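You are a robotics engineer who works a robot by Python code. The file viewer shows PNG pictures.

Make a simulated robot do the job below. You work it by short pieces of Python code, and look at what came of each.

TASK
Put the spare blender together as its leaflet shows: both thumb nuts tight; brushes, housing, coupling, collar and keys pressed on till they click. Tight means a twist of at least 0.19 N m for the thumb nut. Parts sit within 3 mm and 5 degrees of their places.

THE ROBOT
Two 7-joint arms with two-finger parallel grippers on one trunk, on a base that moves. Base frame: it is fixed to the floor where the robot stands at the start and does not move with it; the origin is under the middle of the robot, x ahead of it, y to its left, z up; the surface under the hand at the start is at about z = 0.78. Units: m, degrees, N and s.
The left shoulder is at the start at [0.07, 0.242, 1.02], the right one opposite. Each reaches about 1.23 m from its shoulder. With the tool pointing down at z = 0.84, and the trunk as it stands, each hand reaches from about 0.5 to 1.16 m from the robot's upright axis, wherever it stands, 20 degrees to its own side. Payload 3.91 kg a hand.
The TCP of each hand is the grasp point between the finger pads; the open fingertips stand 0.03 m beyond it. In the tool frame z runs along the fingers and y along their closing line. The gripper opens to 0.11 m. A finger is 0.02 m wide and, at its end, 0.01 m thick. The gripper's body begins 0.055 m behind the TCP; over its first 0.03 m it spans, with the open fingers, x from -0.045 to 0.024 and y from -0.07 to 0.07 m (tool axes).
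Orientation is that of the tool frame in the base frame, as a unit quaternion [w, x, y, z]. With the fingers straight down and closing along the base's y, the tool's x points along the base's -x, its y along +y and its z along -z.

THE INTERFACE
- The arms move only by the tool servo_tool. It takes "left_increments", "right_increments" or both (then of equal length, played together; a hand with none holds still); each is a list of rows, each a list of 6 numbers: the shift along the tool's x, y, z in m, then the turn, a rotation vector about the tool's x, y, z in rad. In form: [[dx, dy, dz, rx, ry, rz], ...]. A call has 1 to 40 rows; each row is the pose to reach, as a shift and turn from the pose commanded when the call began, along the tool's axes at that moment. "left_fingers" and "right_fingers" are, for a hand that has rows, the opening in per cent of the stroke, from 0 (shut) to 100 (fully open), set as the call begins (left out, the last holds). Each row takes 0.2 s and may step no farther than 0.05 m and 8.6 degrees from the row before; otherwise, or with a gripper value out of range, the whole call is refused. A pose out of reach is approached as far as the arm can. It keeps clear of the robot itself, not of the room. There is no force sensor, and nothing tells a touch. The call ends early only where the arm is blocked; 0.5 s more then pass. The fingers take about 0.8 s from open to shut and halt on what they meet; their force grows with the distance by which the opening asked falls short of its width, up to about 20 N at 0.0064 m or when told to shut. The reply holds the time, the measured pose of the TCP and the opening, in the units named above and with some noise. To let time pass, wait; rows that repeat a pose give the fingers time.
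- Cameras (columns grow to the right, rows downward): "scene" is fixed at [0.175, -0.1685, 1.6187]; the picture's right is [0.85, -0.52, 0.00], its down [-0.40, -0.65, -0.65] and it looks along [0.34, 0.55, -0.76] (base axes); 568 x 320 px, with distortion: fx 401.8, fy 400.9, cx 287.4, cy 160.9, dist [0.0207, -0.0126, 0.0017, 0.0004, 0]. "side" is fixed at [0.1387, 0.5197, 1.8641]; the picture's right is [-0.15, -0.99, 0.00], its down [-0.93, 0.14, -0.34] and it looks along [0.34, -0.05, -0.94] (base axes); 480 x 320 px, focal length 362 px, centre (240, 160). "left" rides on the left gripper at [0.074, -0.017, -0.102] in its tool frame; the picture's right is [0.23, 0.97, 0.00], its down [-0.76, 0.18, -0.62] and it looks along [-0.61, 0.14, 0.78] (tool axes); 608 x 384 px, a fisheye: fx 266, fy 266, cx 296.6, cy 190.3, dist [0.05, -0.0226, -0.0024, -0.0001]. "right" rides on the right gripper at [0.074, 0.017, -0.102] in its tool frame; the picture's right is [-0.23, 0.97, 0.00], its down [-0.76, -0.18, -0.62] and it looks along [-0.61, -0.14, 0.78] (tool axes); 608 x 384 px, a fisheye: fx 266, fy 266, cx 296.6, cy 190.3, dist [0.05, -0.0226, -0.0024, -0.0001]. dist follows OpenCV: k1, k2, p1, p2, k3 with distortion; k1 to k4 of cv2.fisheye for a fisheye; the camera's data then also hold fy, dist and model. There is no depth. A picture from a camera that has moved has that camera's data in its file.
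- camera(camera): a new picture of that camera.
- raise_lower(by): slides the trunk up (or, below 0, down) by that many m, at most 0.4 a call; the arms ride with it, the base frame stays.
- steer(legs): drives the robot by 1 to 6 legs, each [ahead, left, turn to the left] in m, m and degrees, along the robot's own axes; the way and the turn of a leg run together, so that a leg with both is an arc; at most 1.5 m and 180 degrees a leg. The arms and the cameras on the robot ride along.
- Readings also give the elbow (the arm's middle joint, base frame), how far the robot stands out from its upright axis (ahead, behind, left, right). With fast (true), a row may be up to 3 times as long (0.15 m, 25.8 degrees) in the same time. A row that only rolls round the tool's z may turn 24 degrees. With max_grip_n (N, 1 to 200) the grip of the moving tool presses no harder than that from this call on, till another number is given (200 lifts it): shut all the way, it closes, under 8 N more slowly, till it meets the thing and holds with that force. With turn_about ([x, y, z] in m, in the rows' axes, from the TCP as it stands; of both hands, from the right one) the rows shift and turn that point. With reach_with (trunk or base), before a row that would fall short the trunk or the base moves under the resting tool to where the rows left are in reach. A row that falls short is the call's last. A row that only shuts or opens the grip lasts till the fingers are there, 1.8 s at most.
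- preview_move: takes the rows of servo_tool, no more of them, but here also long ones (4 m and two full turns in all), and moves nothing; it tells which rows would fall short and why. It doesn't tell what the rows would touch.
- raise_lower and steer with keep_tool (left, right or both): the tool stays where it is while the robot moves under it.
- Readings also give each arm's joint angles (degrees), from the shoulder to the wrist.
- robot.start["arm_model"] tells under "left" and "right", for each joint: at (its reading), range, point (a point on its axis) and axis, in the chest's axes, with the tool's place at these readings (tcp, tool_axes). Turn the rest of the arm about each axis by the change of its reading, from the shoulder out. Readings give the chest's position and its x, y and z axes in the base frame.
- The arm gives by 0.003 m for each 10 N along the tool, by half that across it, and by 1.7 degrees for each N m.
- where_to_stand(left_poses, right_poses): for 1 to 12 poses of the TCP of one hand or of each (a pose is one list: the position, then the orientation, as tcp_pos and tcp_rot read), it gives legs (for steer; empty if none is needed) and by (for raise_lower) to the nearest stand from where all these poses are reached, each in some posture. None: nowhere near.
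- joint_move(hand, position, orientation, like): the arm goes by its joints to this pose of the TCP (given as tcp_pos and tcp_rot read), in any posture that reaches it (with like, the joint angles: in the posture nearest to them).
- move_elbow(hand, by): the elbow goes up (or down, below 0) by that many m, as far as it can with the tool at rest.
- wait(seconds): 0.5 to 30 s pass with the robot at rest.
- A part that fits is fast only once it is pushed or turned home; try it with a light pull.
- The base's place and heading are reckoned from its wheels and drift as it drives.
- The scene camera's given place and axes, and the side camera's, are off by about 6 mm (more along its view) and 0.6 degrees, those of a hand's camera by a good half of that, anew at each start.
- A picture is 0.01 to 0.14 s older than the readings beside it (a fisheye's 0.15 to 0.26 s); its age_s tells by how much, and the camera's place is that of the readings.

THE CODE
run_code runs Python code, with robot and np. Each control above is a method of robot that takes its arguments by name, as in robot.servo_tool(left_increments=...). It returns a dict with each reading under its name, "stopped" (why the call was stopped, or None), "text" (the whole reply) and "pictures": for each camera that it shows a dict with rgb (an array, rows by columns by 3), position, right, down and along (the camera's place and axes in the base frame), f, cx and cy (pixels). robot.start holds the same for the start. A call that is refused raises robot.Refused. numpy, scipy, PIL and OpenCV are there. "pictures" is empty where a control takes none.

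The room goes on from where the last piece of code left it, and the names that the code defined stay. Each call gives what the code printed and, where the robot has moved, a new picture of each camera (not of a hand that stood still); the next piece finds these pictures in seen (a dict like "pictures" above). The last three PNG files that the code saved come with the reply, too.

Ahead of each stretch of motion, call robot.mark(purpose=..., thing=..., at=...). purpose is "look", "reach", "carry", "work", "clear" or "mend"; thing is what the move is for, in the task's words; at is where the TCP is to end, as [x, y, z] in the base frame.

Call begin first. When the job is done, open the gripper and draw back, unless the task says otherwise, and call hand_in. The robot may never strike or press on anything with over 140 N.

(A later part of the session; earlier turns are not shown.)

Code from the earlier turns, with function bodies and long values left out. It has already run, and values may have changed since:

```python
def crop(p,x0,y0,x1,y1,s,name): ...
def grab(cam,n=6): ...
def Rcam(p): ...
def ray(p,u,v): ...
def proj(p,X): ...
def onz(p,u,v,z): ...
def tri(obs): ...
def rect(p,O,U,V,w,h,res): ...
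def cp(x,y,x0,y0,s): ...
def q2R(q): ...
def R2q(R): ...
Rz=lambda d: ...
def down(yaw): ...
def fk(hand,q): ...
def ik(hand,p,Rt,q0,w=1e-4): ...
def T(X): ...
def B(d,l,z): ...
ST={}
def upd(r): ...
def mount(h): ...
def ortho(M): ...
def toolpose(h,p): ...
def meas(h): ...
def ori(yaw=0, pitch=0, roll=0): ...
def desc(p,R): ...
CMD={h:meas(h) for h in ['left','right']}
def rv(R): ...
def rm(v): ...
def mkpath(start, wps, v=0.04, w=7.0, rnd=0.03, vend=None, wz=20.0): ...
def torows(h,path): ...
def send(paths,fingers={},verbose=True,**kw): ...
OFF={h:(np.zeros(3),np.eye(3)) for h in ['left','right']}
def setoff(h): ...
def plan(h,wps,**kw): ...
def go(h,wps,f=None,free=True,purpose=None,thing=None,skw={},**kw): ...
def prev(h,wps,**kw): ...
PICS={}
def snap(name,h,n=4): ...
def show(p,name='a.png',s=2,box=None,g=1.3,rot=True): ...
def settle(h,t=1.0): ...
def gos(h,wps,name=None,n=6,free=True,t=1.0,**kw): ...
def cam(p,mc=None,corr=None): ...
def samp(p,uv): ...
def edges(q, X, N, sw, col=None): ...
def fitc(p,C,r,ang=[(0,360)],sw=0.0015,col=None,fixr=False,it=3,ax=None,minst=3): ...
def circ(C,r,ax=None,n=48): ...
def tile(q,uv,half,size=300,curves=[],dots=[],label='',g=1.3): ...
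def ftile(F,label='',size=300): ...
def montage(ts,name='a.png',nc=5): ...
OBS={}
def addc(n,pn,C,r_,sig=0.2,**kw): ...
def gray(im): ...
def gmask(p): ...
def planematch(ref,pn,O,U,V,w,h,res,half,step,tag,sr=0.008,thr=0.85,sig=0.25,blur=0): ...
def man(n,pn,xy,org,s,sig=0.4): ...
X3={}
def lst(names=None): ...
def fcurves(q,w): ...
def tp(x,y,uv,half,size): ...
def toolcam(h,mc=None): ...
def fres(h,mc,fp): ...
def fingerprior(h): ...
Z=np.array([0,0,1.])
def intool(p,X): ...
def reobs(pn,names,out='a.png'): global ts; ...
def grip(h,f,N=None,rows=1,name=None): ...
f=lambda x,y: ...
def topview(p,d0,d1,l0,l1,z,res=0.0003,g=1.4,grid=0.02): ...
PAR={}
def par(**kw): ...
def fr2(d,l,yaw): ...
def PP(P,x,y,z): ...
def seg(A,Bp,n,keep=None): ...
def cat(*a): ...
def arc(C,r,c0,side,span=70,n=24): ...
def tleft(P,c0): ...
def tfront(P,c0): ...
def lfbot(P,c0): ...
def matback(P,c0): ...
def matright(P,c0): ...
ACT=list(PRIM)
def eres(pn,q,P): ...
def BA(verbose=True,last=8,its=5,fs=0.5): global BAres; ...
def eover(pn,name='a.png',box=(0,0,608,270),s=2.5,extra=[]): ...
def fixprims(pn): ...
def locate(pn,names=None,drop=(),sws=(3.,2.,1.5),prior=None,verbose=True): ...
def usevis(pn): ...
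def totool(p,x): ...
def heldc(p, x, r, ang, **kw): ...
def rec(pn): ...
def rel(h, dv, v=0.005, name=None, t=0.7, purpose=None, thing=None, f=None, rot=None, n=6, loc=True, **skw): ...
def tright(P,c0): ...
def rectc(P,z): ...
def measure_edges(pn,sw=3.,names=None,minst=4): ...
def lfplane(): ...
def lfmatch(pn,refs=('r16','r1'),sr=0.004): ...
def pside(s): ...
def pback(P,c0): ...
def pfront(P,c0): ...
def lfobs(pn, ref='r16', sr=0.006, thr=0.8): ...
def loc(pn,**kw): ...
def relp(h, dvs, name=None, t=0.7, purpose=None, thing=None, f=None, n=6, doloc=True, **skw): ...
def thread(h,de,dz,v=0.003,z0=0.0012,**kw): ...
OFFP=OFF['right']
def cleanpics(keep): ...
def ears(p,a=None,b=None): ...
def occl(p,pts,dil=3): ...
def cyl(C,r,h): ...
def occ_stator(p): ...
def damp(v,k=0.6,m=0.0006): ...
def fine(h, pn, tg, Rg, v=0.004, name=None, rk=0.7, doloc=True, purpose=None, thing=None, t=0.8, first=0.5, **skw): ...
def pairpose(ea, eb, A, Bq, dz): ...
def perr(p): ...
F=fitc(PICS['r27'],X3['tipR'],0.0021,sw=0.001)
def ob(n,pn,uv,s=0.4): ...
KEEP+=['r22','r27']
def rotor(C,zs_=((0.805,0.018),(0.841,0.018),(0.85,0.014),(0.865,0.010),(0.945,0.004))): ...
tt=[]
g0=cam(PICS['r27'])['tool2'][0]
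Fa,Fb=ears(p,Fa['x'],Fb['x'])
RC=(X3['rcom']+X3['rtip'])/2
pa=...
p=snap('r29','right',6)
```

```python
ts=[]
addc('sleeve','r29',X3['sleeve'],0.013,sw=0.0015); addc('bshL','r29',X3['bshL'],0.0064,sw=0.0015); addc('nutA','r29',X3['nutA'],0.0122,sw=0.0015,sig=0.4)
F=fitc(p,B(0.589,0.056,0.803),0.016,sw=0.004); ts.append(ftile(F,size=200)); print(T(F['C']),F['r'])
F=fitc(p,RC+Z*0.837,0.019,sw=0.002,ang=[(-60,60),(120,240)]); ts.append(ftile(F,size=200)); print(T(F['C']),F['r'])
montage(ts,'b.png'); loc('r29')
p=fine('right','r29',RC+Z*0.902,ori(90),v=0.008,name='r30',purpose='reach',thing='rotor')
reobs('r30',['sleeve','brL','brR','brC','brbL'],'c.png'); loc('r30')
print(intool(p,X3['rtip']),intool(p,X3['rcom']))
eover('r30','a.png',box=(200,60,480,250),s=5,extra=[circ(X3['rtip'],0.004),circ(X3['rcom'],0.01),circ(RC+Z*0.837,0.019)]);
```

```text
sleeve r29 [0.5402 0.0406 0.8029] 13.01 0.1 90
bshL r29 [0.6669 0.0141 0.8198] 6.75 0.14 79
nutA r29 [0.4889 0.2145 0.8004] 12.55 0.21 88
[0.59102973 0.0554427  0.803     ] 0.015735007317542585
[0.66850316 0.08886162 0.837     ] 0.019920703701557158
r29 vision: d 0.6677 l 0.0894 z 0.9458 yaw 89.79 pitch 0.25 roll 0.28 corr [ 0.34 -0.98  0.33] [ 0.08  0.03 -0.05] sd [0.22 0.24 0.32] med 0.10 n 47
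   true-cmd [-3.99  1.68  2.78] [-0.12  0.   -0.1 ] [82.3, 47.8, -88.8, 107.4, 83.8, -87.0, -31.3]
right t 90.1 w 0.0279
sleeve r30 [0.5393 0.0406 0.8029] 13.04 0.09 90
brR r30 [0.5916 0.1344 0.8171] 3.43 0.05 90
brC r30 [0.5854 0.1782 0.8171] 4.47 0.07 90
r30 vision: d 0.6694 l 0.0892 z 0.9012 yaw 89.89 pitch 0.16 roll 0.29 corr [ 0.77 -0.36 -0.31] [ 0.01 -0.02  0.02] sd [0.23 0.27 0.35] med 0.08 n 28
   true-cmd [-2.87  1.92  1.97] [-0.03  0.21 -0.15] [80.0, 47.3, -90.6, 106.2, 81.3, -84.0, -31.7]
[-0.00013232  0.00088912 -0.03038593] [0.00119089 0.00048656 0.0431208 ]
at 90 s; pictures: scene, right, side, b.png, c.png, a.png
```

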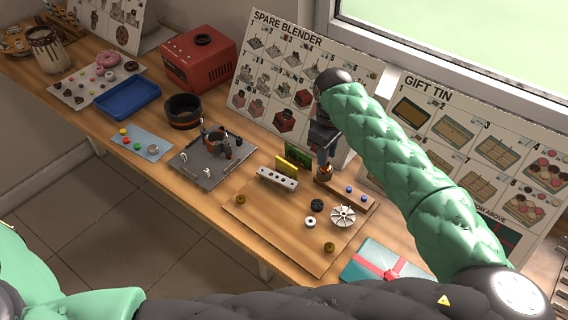

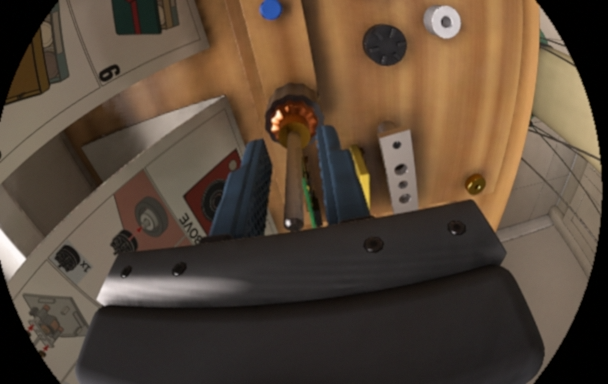

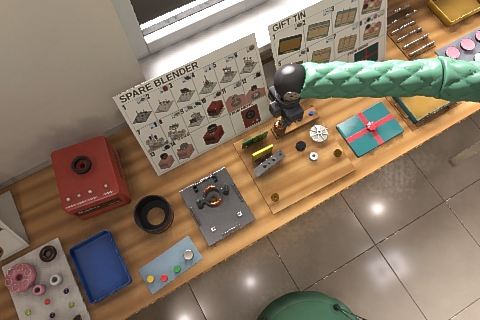

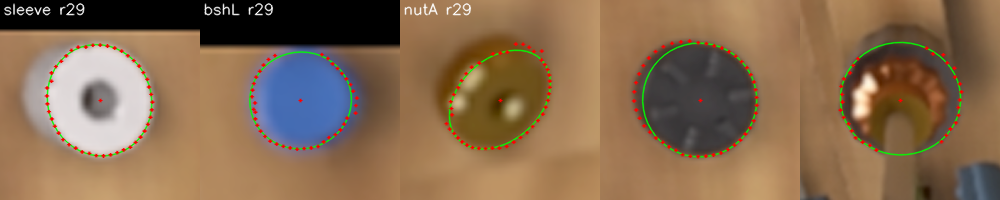

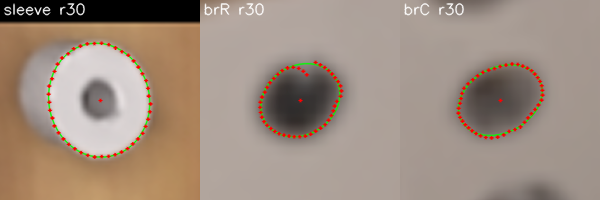

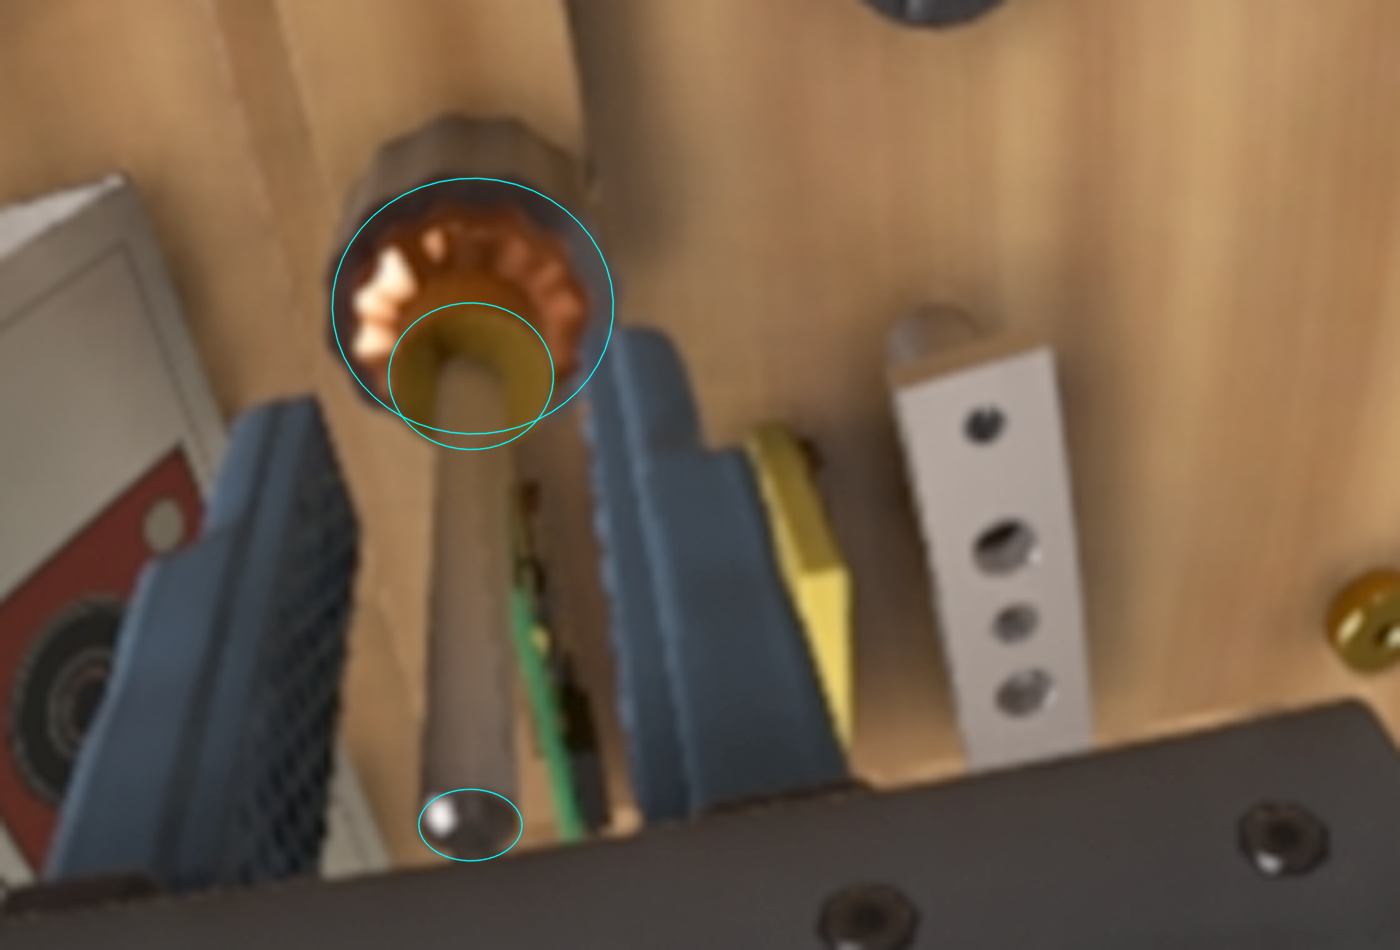

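```python
g0=cam(p)['tool2'][0]; ztop=intool(p,RC+Z*0.837)[2]; ztip=intool(p,X3['rtip'])[2]; zcom=intool(p,X3['rcom'])[2]
p=grip('right',0,name='r31')
assert 0.004<ST['right_grip_width']<0.010
usevis('r30')
Rg=ori(90); PC=PP(PAR,0,0,0); PC[2]=0; tg=PC+Z*0.972-Rg@np.array([0.0007,0,0])
pa=mkpath(CMD['right'],[(CMD['right'][0]+Z*0.024,CMD['right'][1],0.007)]+[(x[0]-B(-0.0035,0.0014,0.0022),OFFP[1].T@Rg,x[1]) for x in [(g0+Z*0.07,0.025),(B(0.62,0.26,1.02),0.035),(tg+Z*0.045,0.03),(tg,0.012)]])
robot.mark(purpose='carry',thing='rotor',at=[round(float(x),4) for x in tg])
send({'right':pa},verbose=False); settle('right'); p=snap('r32','right',6)
def occ_motor(p,h=0.056):
    occl(p,cyl(PP(PAR,0,0,0),0.029,h)); occl(p,np.r_[cyl(X3['baseL'],0.013,h),cyl(X3['baseR'],0.013,h)])
ACT=[a for a in ACT if a not in('bushT','bushB')]
occ_motor(p); occl(p,cyl(totool(p,[0,0,0.096]),0.021,0.033)); loc('r32')
q=cam(p); t,R=q['tool2']; ax=(R[:,0],R[:,1])
cs=[circ(totool(p,[0.0007,0,z]),r_,ax) for z,r_ in[(ztip,0.004),(zcom,0.01),(ztop,0.0198),(ztop+0.031,0.0198)]]
montage([tile(cam(PICS['r31']),(293,155),80,750,g=1.5),tile(q,(293,155),80,750,cs+[circ(PC+Z*0.8445,0.021)],g=1.5)]); print(ST['right_grip_width'])
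```

```text
right t 91.4 w 0.0078 d 0.6699 l 0.0896 z 0.9000 yaw 89.93 pitch 0.40 roll -0.06
r32 vision: d 0.5748 l 0.3777 z 0.9704 yaw 89.90 pitch 0.28 roll -0.07 corr [-1.82 -0.31 -0.05] [-0.09  0.03  0.11] sd [0.22 0.2  0.14] med 0.09 n 175
   true-cmd [-4.2  -0.02  0.65] [-0.09 -0.35  0.01] [84.2, 23.1, -89.4, 110.4, 84.0, -89.6, -3.8]
0.0078
at 97 s; pictures: scene, right, side, a.png
```

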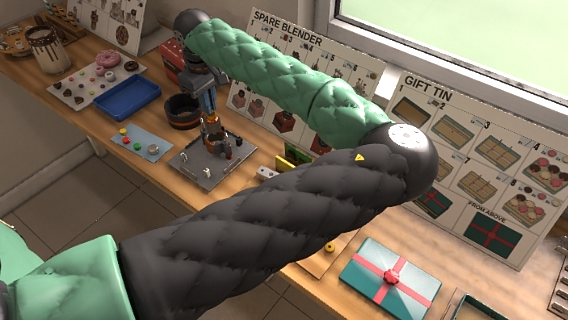

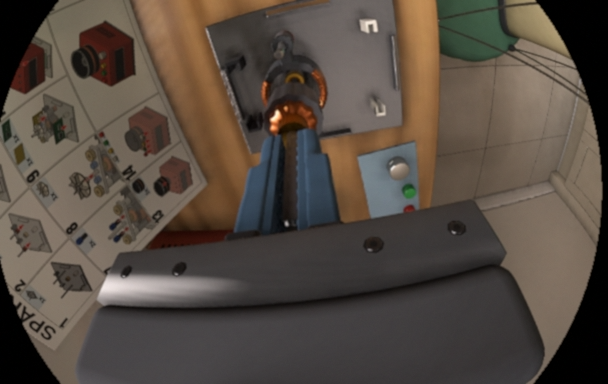

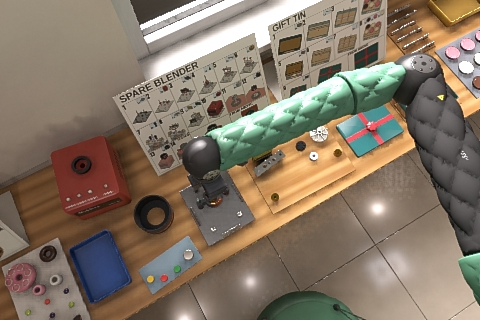

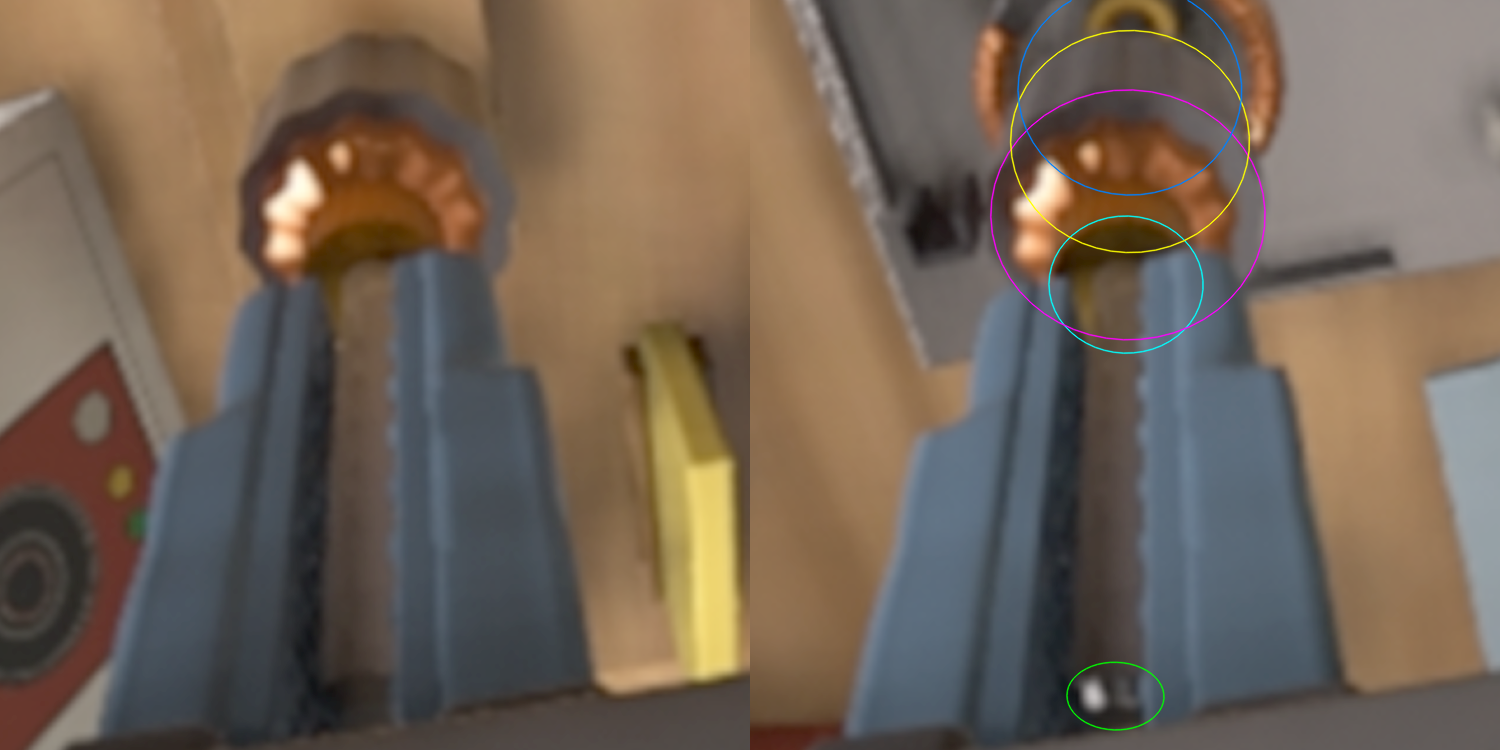

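```python
F=heldc(p,[0.0007,0,ztop],0.0195,[(-95,110)],sw=0.0015); print(F['x'],F['r'])
F2=heldc(PICS['r31'],[0.0007,0,ztop],0.0195,[(-95,110)],sw=0.0015); print(F2['x'],F2['r'])
F3=heldc(PICS['r31'],[0.0007,0,ztop+0.031],0.0195,[(-60,80)],sw=0.0015); print(F3['x'],F3['r'])
montage([ftile(F),ftile(F2),ftile(F3)],'b.png')
hr=np.array([0.0008,0,ztop+0.031]); Rg=ori(90)@rm([0,np.radians(0.0),0])
tg=PP(PAR,0,0,0.0575)-Rg@hr; print(desc(tg,Rg))
p=fine('right','r32',tg,Rg,v=0.006,name='r33',purpose='carry',thing='rotor',rk=0.4)
occ_motor(p); occl(p,cyl(totool(p,[0,0,0.096]),0.021,0.033)); loc('r33')
print('axis at core bottom',np.round(T(totool(p,hr)-PP(PAR,0,0,0.051))*1e3,2))
show(p,'a.png',7,(220,20,380,180))
```

```text
[ 0.00019987 -0.00028483  0.06419435] 0.02052977295059757
[ 0.00073258 -0.00044605  0.06419435] 0.019822878929737327
[-0.00019846 -0.00058661  0.09519435] 0.020513929536127417
d 0.5755 l 0.3793 z 0.9462 yaw 90.00 pitch -0.00 roll 0.00
right t 99.4 w 0.0078
r33 vision: d 0.5754 l 0.3806 z 0.9482 yaw 89.93 pitch 0.07 roll 0.18 corr [-0.62  0.18 -0.4 ] [-0.08  0.01  0.08] sd [0.21 0.19 0.13] med 0.09 n 159
   true-cmd [-4.04  1.84  2.68] [-0.19 -0.13 -0.  ] [82.9, 22.6, -90.4, 109.6, 82.6, -88.9, -4.0]
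axis at core bottom [-0.38  1.43  8.53]
at 99 s; pictures: scene, right, side, b.png, a.png
```

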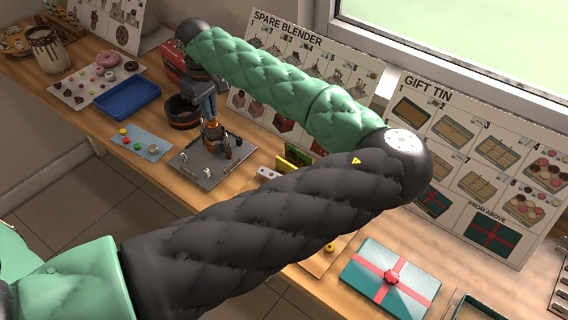

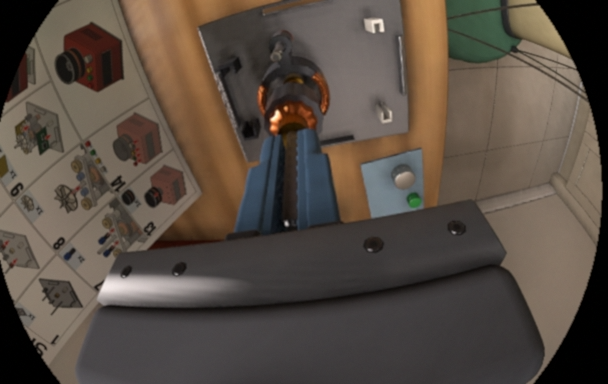

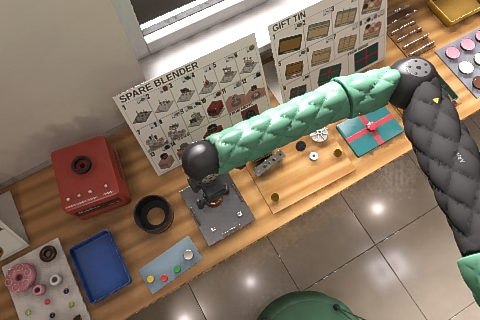

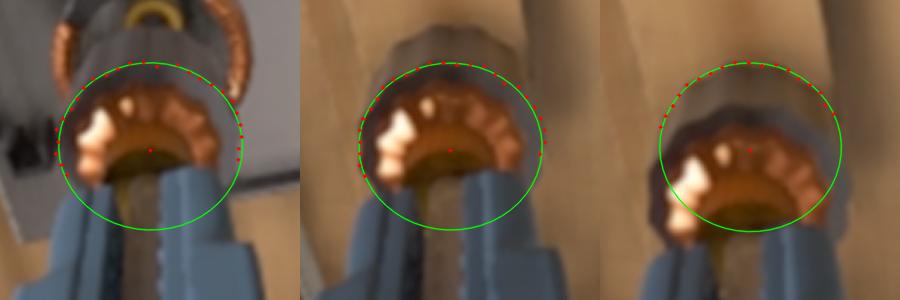

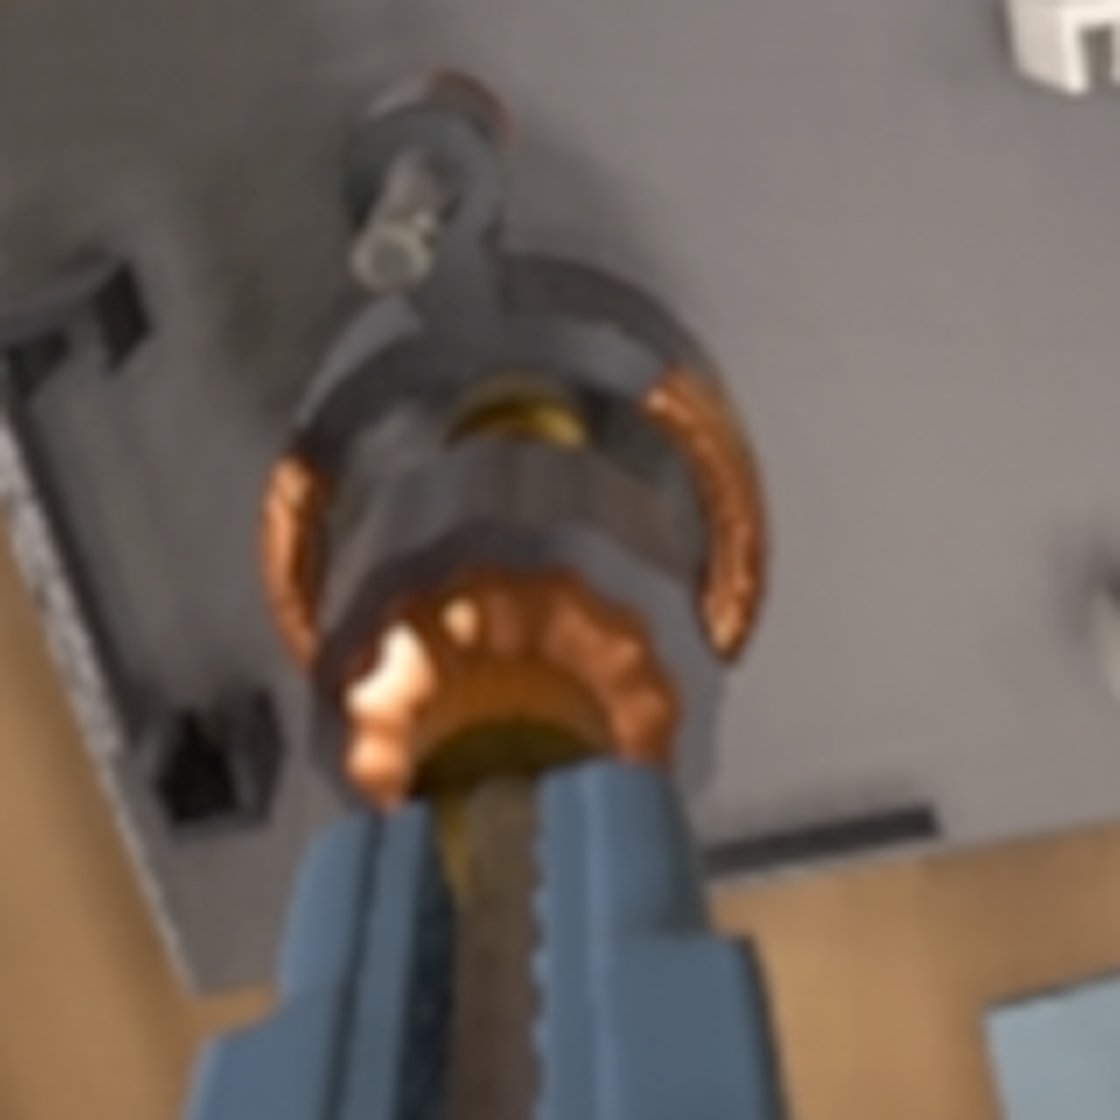

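```python
hr=np.array([0.0007,-0.0002,ztop+0.031])
tg=PP(PAR,0,0,0.051-0.015)-cam(p)['tool2'][1]@hr
p=fine('right','r33',tg,cam(p)['tool2'][1],v=0.003,name='r34',purpose='carry',thing='rotor',first=0.22)
occ_motor(p); occl(p,cyl(totool(p,[0,0,0.096]),0.021,0.033)); loc('r34')
print('axis at core bottom',np.round(T(totool(p,hr)-PP(PAR,0,0,0.051))*1e3,2),'stub',np.round(T(totool(p,hr+[0,0,0.018])-PP(PAR,0,0,0.0125))*1e3,2))
show(p,'a.png',7,(220,20,380,180))
```

```text
right t 102.2 w 0.0078
r34 vision: d 0.5772 l 0.3793 z 0.9250 yaw 89.94 pitch 0.05 roll 0.33 corr [-0.72 -0.17  0.97] [-0.04 -0.02  0.09] sd [0.18 0.19 0.12] med 0.08 n 147
   true-cmd [-2.33  1.46  2.96] [-0.21  0.02  0.01] [82.0, 22.6, -91.7, 109.0, 81.4, -87.6, -4.4]
axis at core bottom [  1.39   0.18 -14.72] stub [1.28 0.2  5.78]
at 102 s; pictures: scene, right, side, a.png
```

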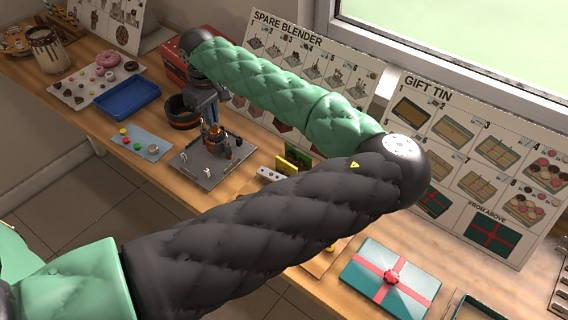

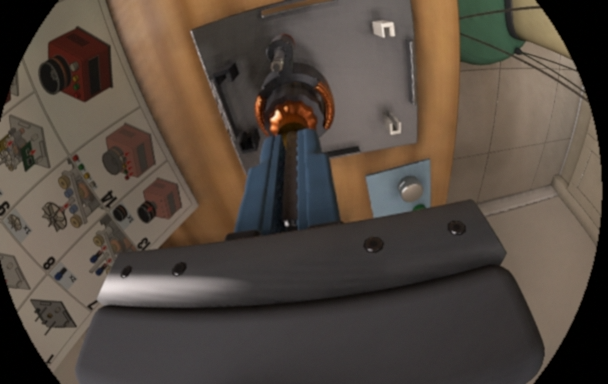

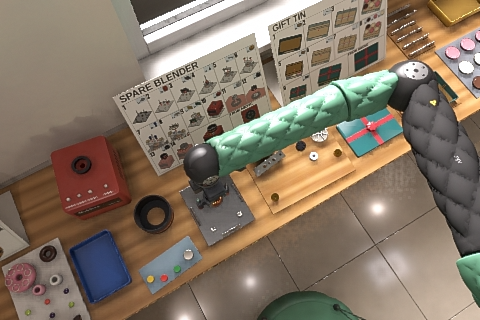

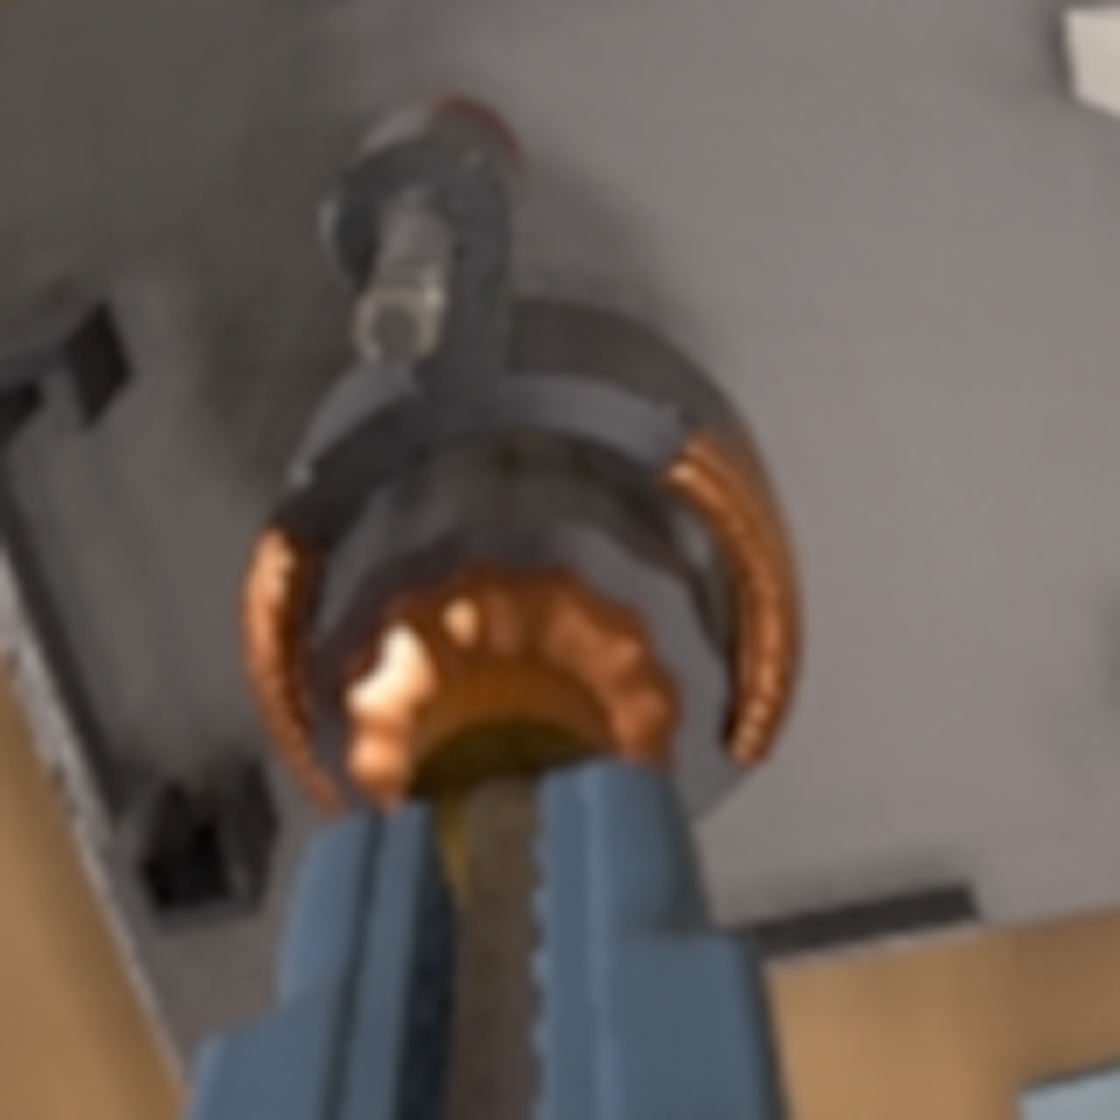

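```python
p=relp('right',[(-0.0004,0,-0.001),(-0.0008,-0.0001,-0.003)]+[(-0.0008,-0.0001,-z) for z in (0.005,0.007,0.009,0.0115,0.014,0.0165,0.018)],name='r35',doloc=False,purpose='carry',thing='rotor')
occ_motor(p); occl(p,cyl(totool(p,[0,0,0.096]),0.021,0.033)); loc('r35')
print('core bottom over plate',np.round(T(totool(p,hr)-PP(PAR,0,0,0))*1e3,2),'tip z',totool(p,[0,0,ztip])[2])
montage([tile(cam(PICS['r34']),(293,155),80,750,g=1.5),tile(cam(p),(293,155),80,750,g=1.5)])
```

```text
right t 105.2 d 0.5773 l 0.3796 z 0.9066 yaw 89.86 pitch 0.09 roll 0.35 w 0.0078 off [-1.4  1.9  2.6]
r35 vision: d 0.5767 l 0.3789 z 0.9067 yaw 89.94 pitch 0.05 roll 0.30 corr [-0.68 -0.61  0.12] [-0.04 -0.05  0.08] sd [0.17 0.18 0.11] med 0.07 n 140
   true-cmd [-2.08  1.24  2.7 ] [-0.21 -0.01  0.01] [80.8, 22.6, -92.4, 108.7, 80.0, -86.7, -4.5]
core bottom over plate [ 0.88 -0.13 18.03] tip z 0.9371236428623033
at 105 s; pictures: scene, right, side, a.png
```

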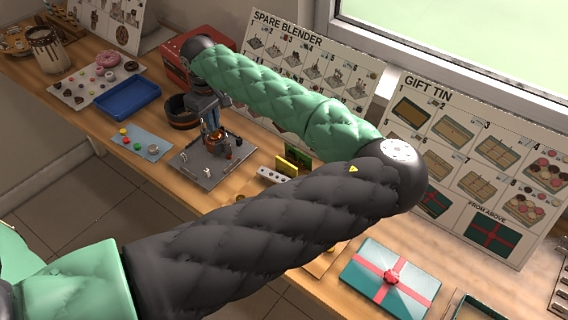

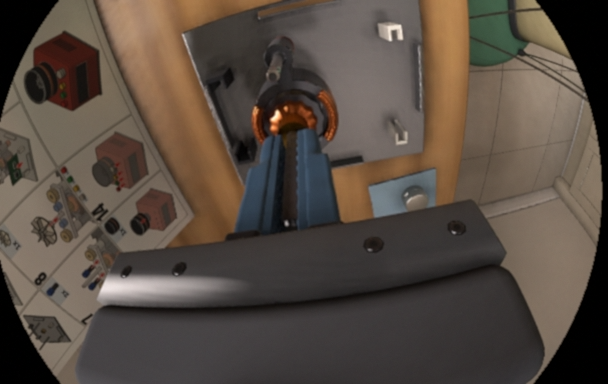

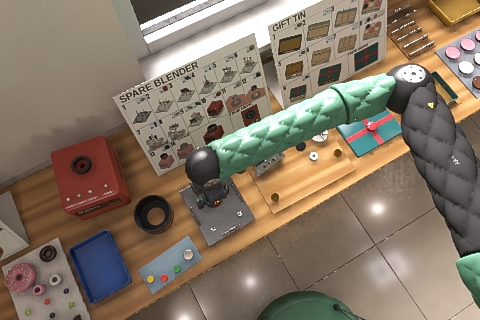

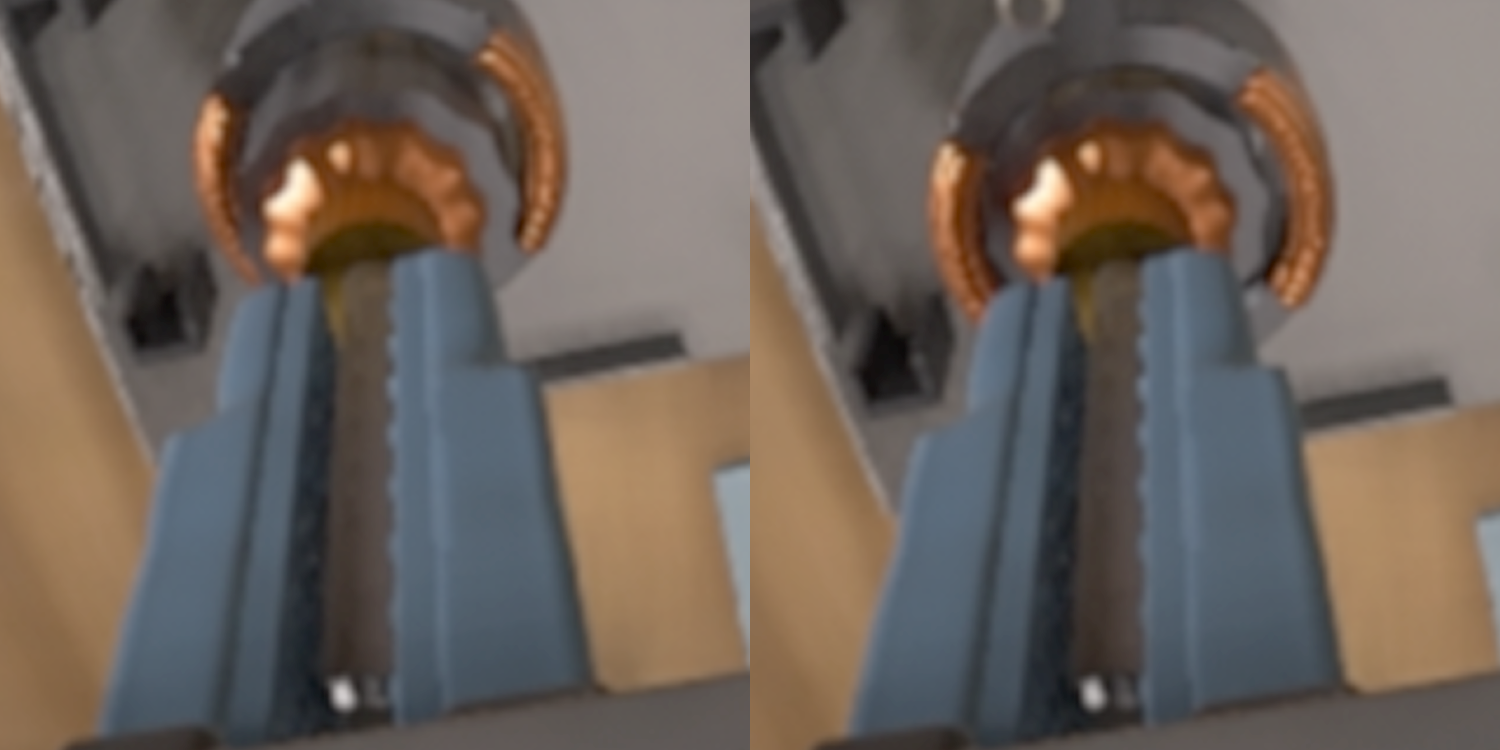

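```python
p=relp('right',[(-0.0003,0,-0.002),(-0.0005,0,-0.004),(-0.0005,0,-0.0055)],name='r36',doloc=False)
occ_motor(p); occl(p,cyl(totool(p,[0,0,0.096]),0.021,0.033)); loc('r36')
print('core bottom over plate',np.round(T(totool(p,hr)-PP(PAR,0,0,0))*1e3,2),'tip z',totool(p,[0,0,ztip])[2])
montage([tile(cam(PICS['r35']),(293,155),80,750,g=1.5),tile(cam(p),(293,155),80,750,g=1.5)])
```

```text
right t 106.9 d 0.5755 l 0.3798 z 0.9050 yaw 89.94 pitch 0.16 roll 0.01 w 0.0078 off [-2.7  2.1  6.5]
r36 vision: d 0.5756 l 0.3786 z 0.9047 yaw 89.94 pitch 0.08 roll 0.04 corr [ 0.05 -1.24 -0.26] [-0.09  0.03 -0.  ] sd [0.17 0.17 0.11] med 0.07 n 138
   true-cmd [-2.67  0.89  6.21] [-0.18 -0.27  0.01] [80.7, 22.6, -92.5, 108.7, 79.6, -86.7, -4.5]
core bottom over plate [ 0.23 -0.44 16.03] tip z 0.9351320233506456
at 107 s; pictures: scene, side, a.png
```

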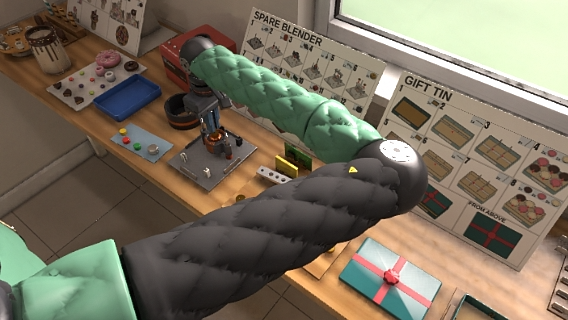

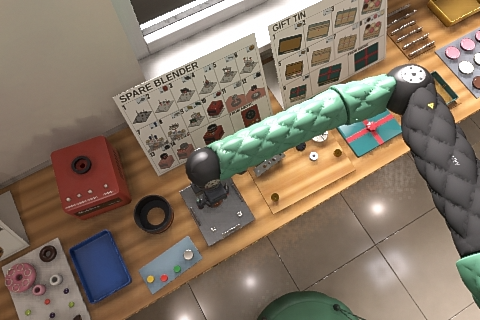

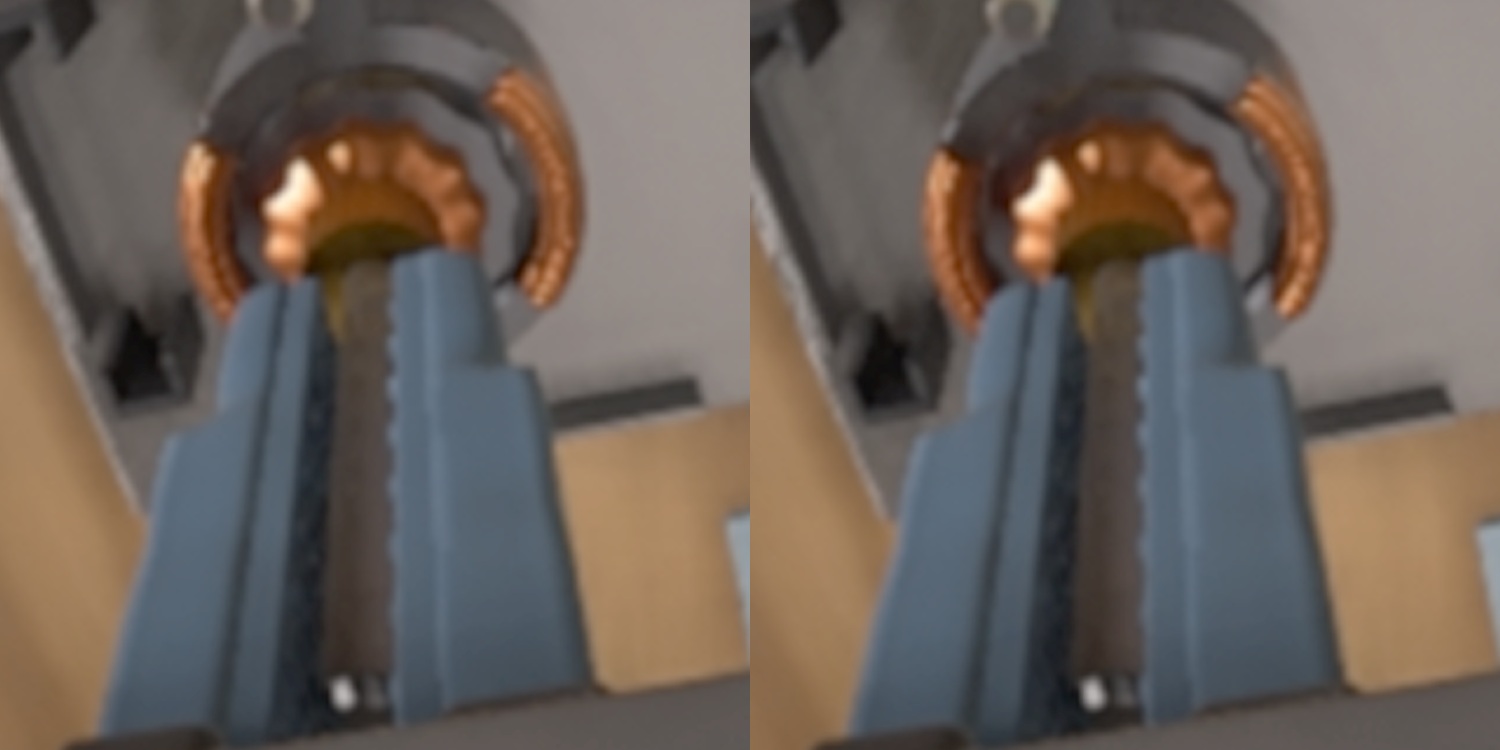

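```python
montage([tile(cam(PICS['r2']),(130,125),55,750,g=1.5),tile(cam(PICS['r4']),(525,165),80,750,g=1.5)],'a.png')
montage([tile(cam(PICS['r29']),(350,165),65,750,g=1.5),tile(cam(PICS['r3']),(295,175),65,750,g=1.5)],'b.png')
montage([tile(cam(PICS['r7']),(155,220),50,750,g=1.5),tile(cam(PICS['scene0']),(288,168),36,750,g=1.2)],'c.png')
```

```text
at 107 s; pictures: a.png, b.png, c.png
```

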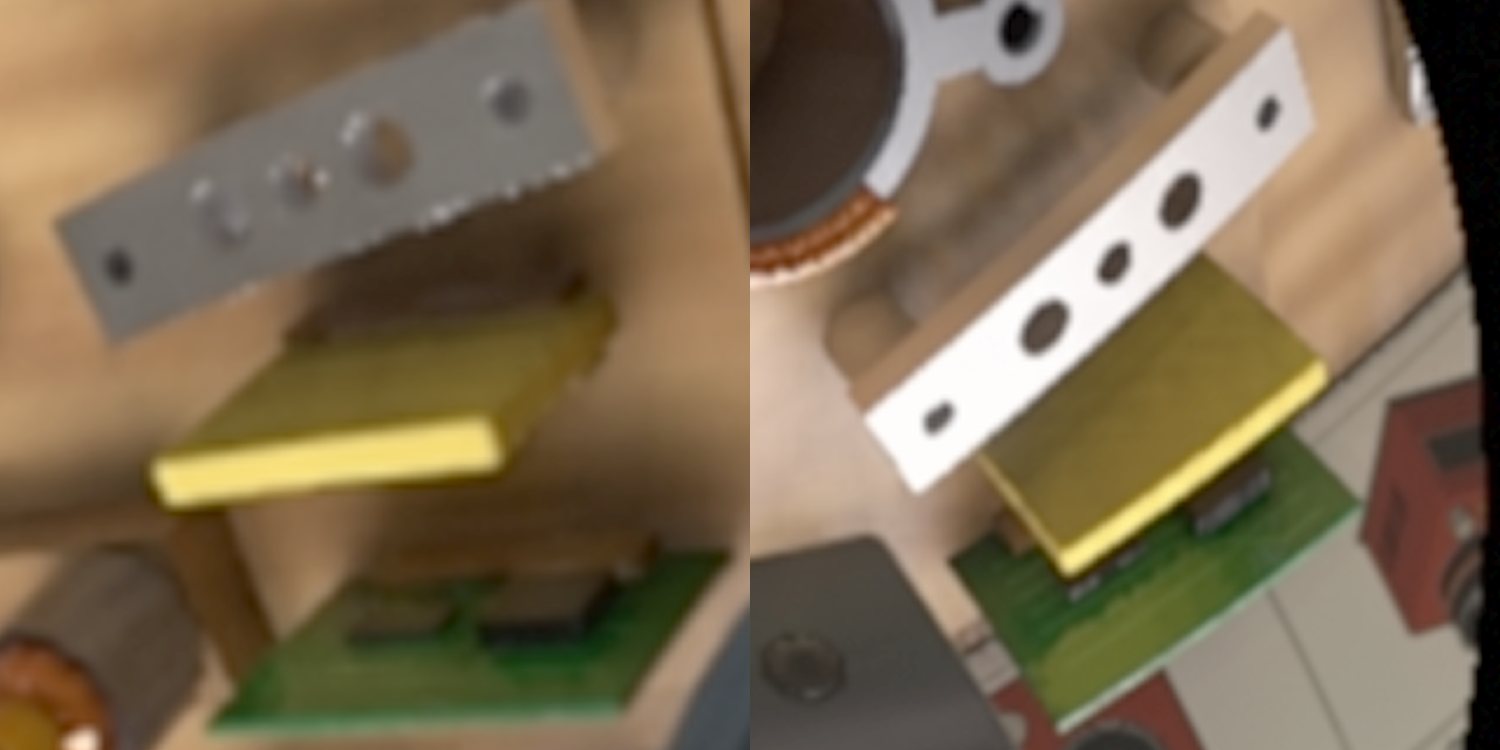

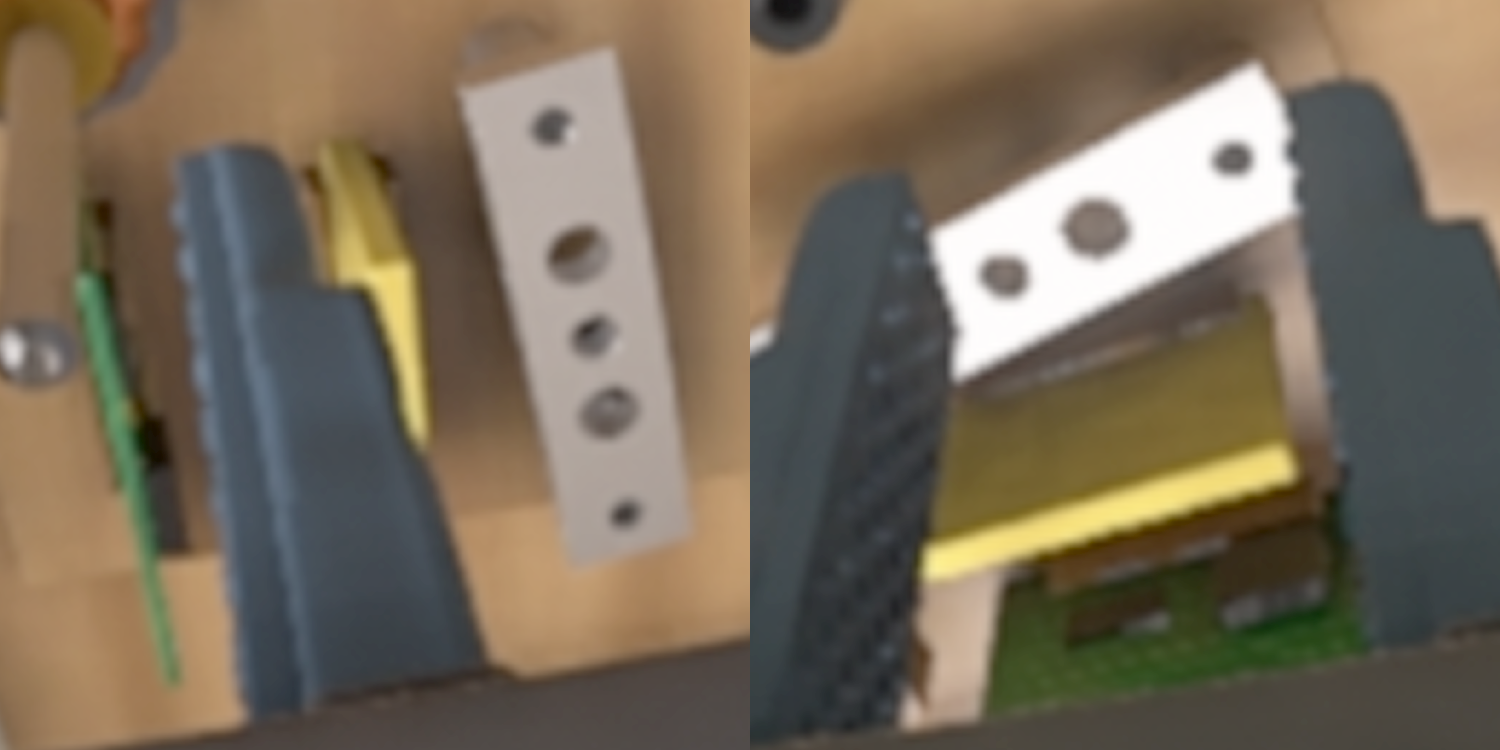

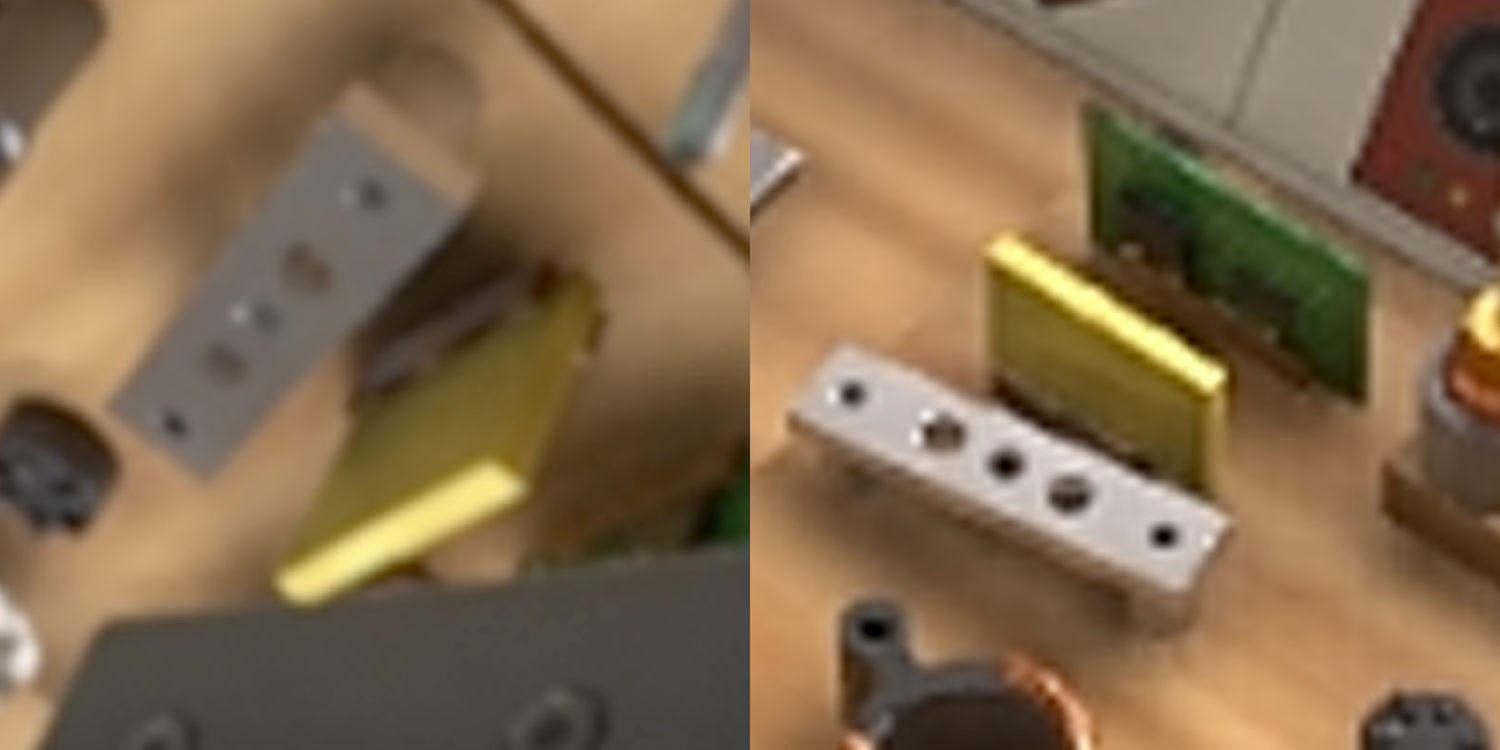

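```python
TL_={'r2':((130,125),55,750,0),'r4':((525,165),80,750,750),'r29':((350,165),65,750,0),'r3':((295,175),65,750,750),'r7':((155,220),50,750,0)}
def tri2(d,TL_=TL_):
    o=[]
    for pn,(x,y) in d.items():
        uv,h,s,x0=TL_[pn]; o.append((cam(PICS[pn]),*tp(x-x0,y,uv,h,s)))
    X,e=tri(o); return X,[list(v) for v in e]
M={}
for n,d in {'Y fl':{'r2':(489,417),'r4':(1322,358),'r3':(1289,443),'r7':(497,459)},'Y bl':{'r2':(502,467),'r4':(1328,380),'r3':(1298,479),'r7':(526,490)},
 'Y fr':{'r2':(152,460),'r4':(1057,552),'r7':(273,577),'r29':(413,258)},'Y br':{'r2':(166,508),'r4':(1066,580),'r7':(296,610),'r29':(372,266)},
 'Y bottom fl':{'r2':(606,293),'r3':(1266,292),'r7':(585,270)},
 'G tl':{'r2':(622,712),'r4':(1359,508),'r29':(174,683)},'G tr':{'r2':(213,727),'r4':(1061,725),'r29':(88,277)},'G bl':{'r2':(729,551),'r3':(1340,490)},'G br':{'r4':(949,560),'r3':(1005,575)},
 'B fl':{'r4':(1284,30),'r3':(1257,62),'r29':(694,535),'r7':(342,110)},'B bl':{'r2':(595,160),'r4':(1314,126),'r29':(573,567),'r7':(466,207)},'B fr':{'r2':(55,222),'r4':(865,419),'r29':(615,48),'r7':(108,412)},'B br':{'r2':(113,345),'r4':(917,493),'r29':(461,93),'r7':(203,482)},'B fl low':{'r4':(1265,10),'r7':(358,80)}}.items():
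    X,e=tri2(d); M[n]=X; print(n,np.round(T(X),4),np.round(e,1).tolist())
lst(['brL','brR','brC','brbL'])
```

```text
Y fl [0.6235 0.2134 0.837 ] [[0.3, 0.5], [0.4, -0.4], [-0.8, 0.0], [0.0, -0.1]]
Y bl [0.6306 0.2135 0.8382] [[0.0, -0.3], [0.1, 0.8], [0.1, -0.2], [0.0, -0.2]]
Y fr [0.6212 0.1426 0.8367] [[-0.3, 0.2], [0.1, -0.2], [0.0, -0.3], [-0.2, 0.0]]
Y br [0.6287 0.1422 0.8386] [[-1.0, -0.3], [-0.0, 0.1], [0.4, -0.5], [-0.7, 0.7]]
Y bottom fl [0.6233 0.213  0.79  ] [[0.7, 0.3], [-0.2, 0.3], [-0.6, -0.3]]
G tl [0.6746 0.221  0.8422] [[-0.1, 0.1], [-0.1, -0.2], [-0.1, 0.1]]
G tr [0.6719 0.133  0.8415] [[-0.4, 0.4], [-0.5, -0.8], [-0.2, 0.7]]
G bl [0.6868 0.21   0.7729] [[-0.7, 1.4], [0.3, -1.6]]
G br [0.6734 0.1335 0.7879] [[-0.0, -1.0], [-0.2, 0.8]]
B fl [0.5662 0.2301 0.8174] [[0.3, -0.7], [-0.5, 0.6], [-0.4, 0.0], [-0.1, -0.2]]
B bl [0.5916 0.2331 0.8176] [[0.4, -0.3], [-0.5, 0.6], [0.2, 0.4], [-0.1, 0.0]]
B fr [0.5817 0.1213 0.8172] [[-0.6, 0.1], [0.4, -0.2], [-1.2, 0.2], [-0.3, -0.5]]
B br [0.6064 0.1247 0.8175] [[-0.5, 0.4], [-0.1, -0.4], [0.8, -0.2], [0.7, 0.0]]
B fl low [0.5658 0.2309 0.8112] [[-0.0, -0.2], [0.0, 0.1]]
brL [0.5805 0.2212 0.8174] {'r2': [0.1, -0.3], 'r3': [-0.0, 0.1], 'r4': [0.0, 0.1]}
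brR [0.5925 0.1337 0.8171] {'r2': [0.1, -0.1], 'r4': [-0.2, -0.0], 'r5': [0.1, 0.1]}
brC [0.5866 0.1775 0.8171] {'r3': [0.1, -0.2], 'r4': [-0.2, -0.1], 'r5': [0.1, 0.1]}
brbL [0.584  0.1955 0.8171] {'r3': [0.1, -0.1], 'r4': [-0.1, -0.1], 'r5': [0.0, 0.1]}
at 107 s; pictures: none, as the robot has not moved
```

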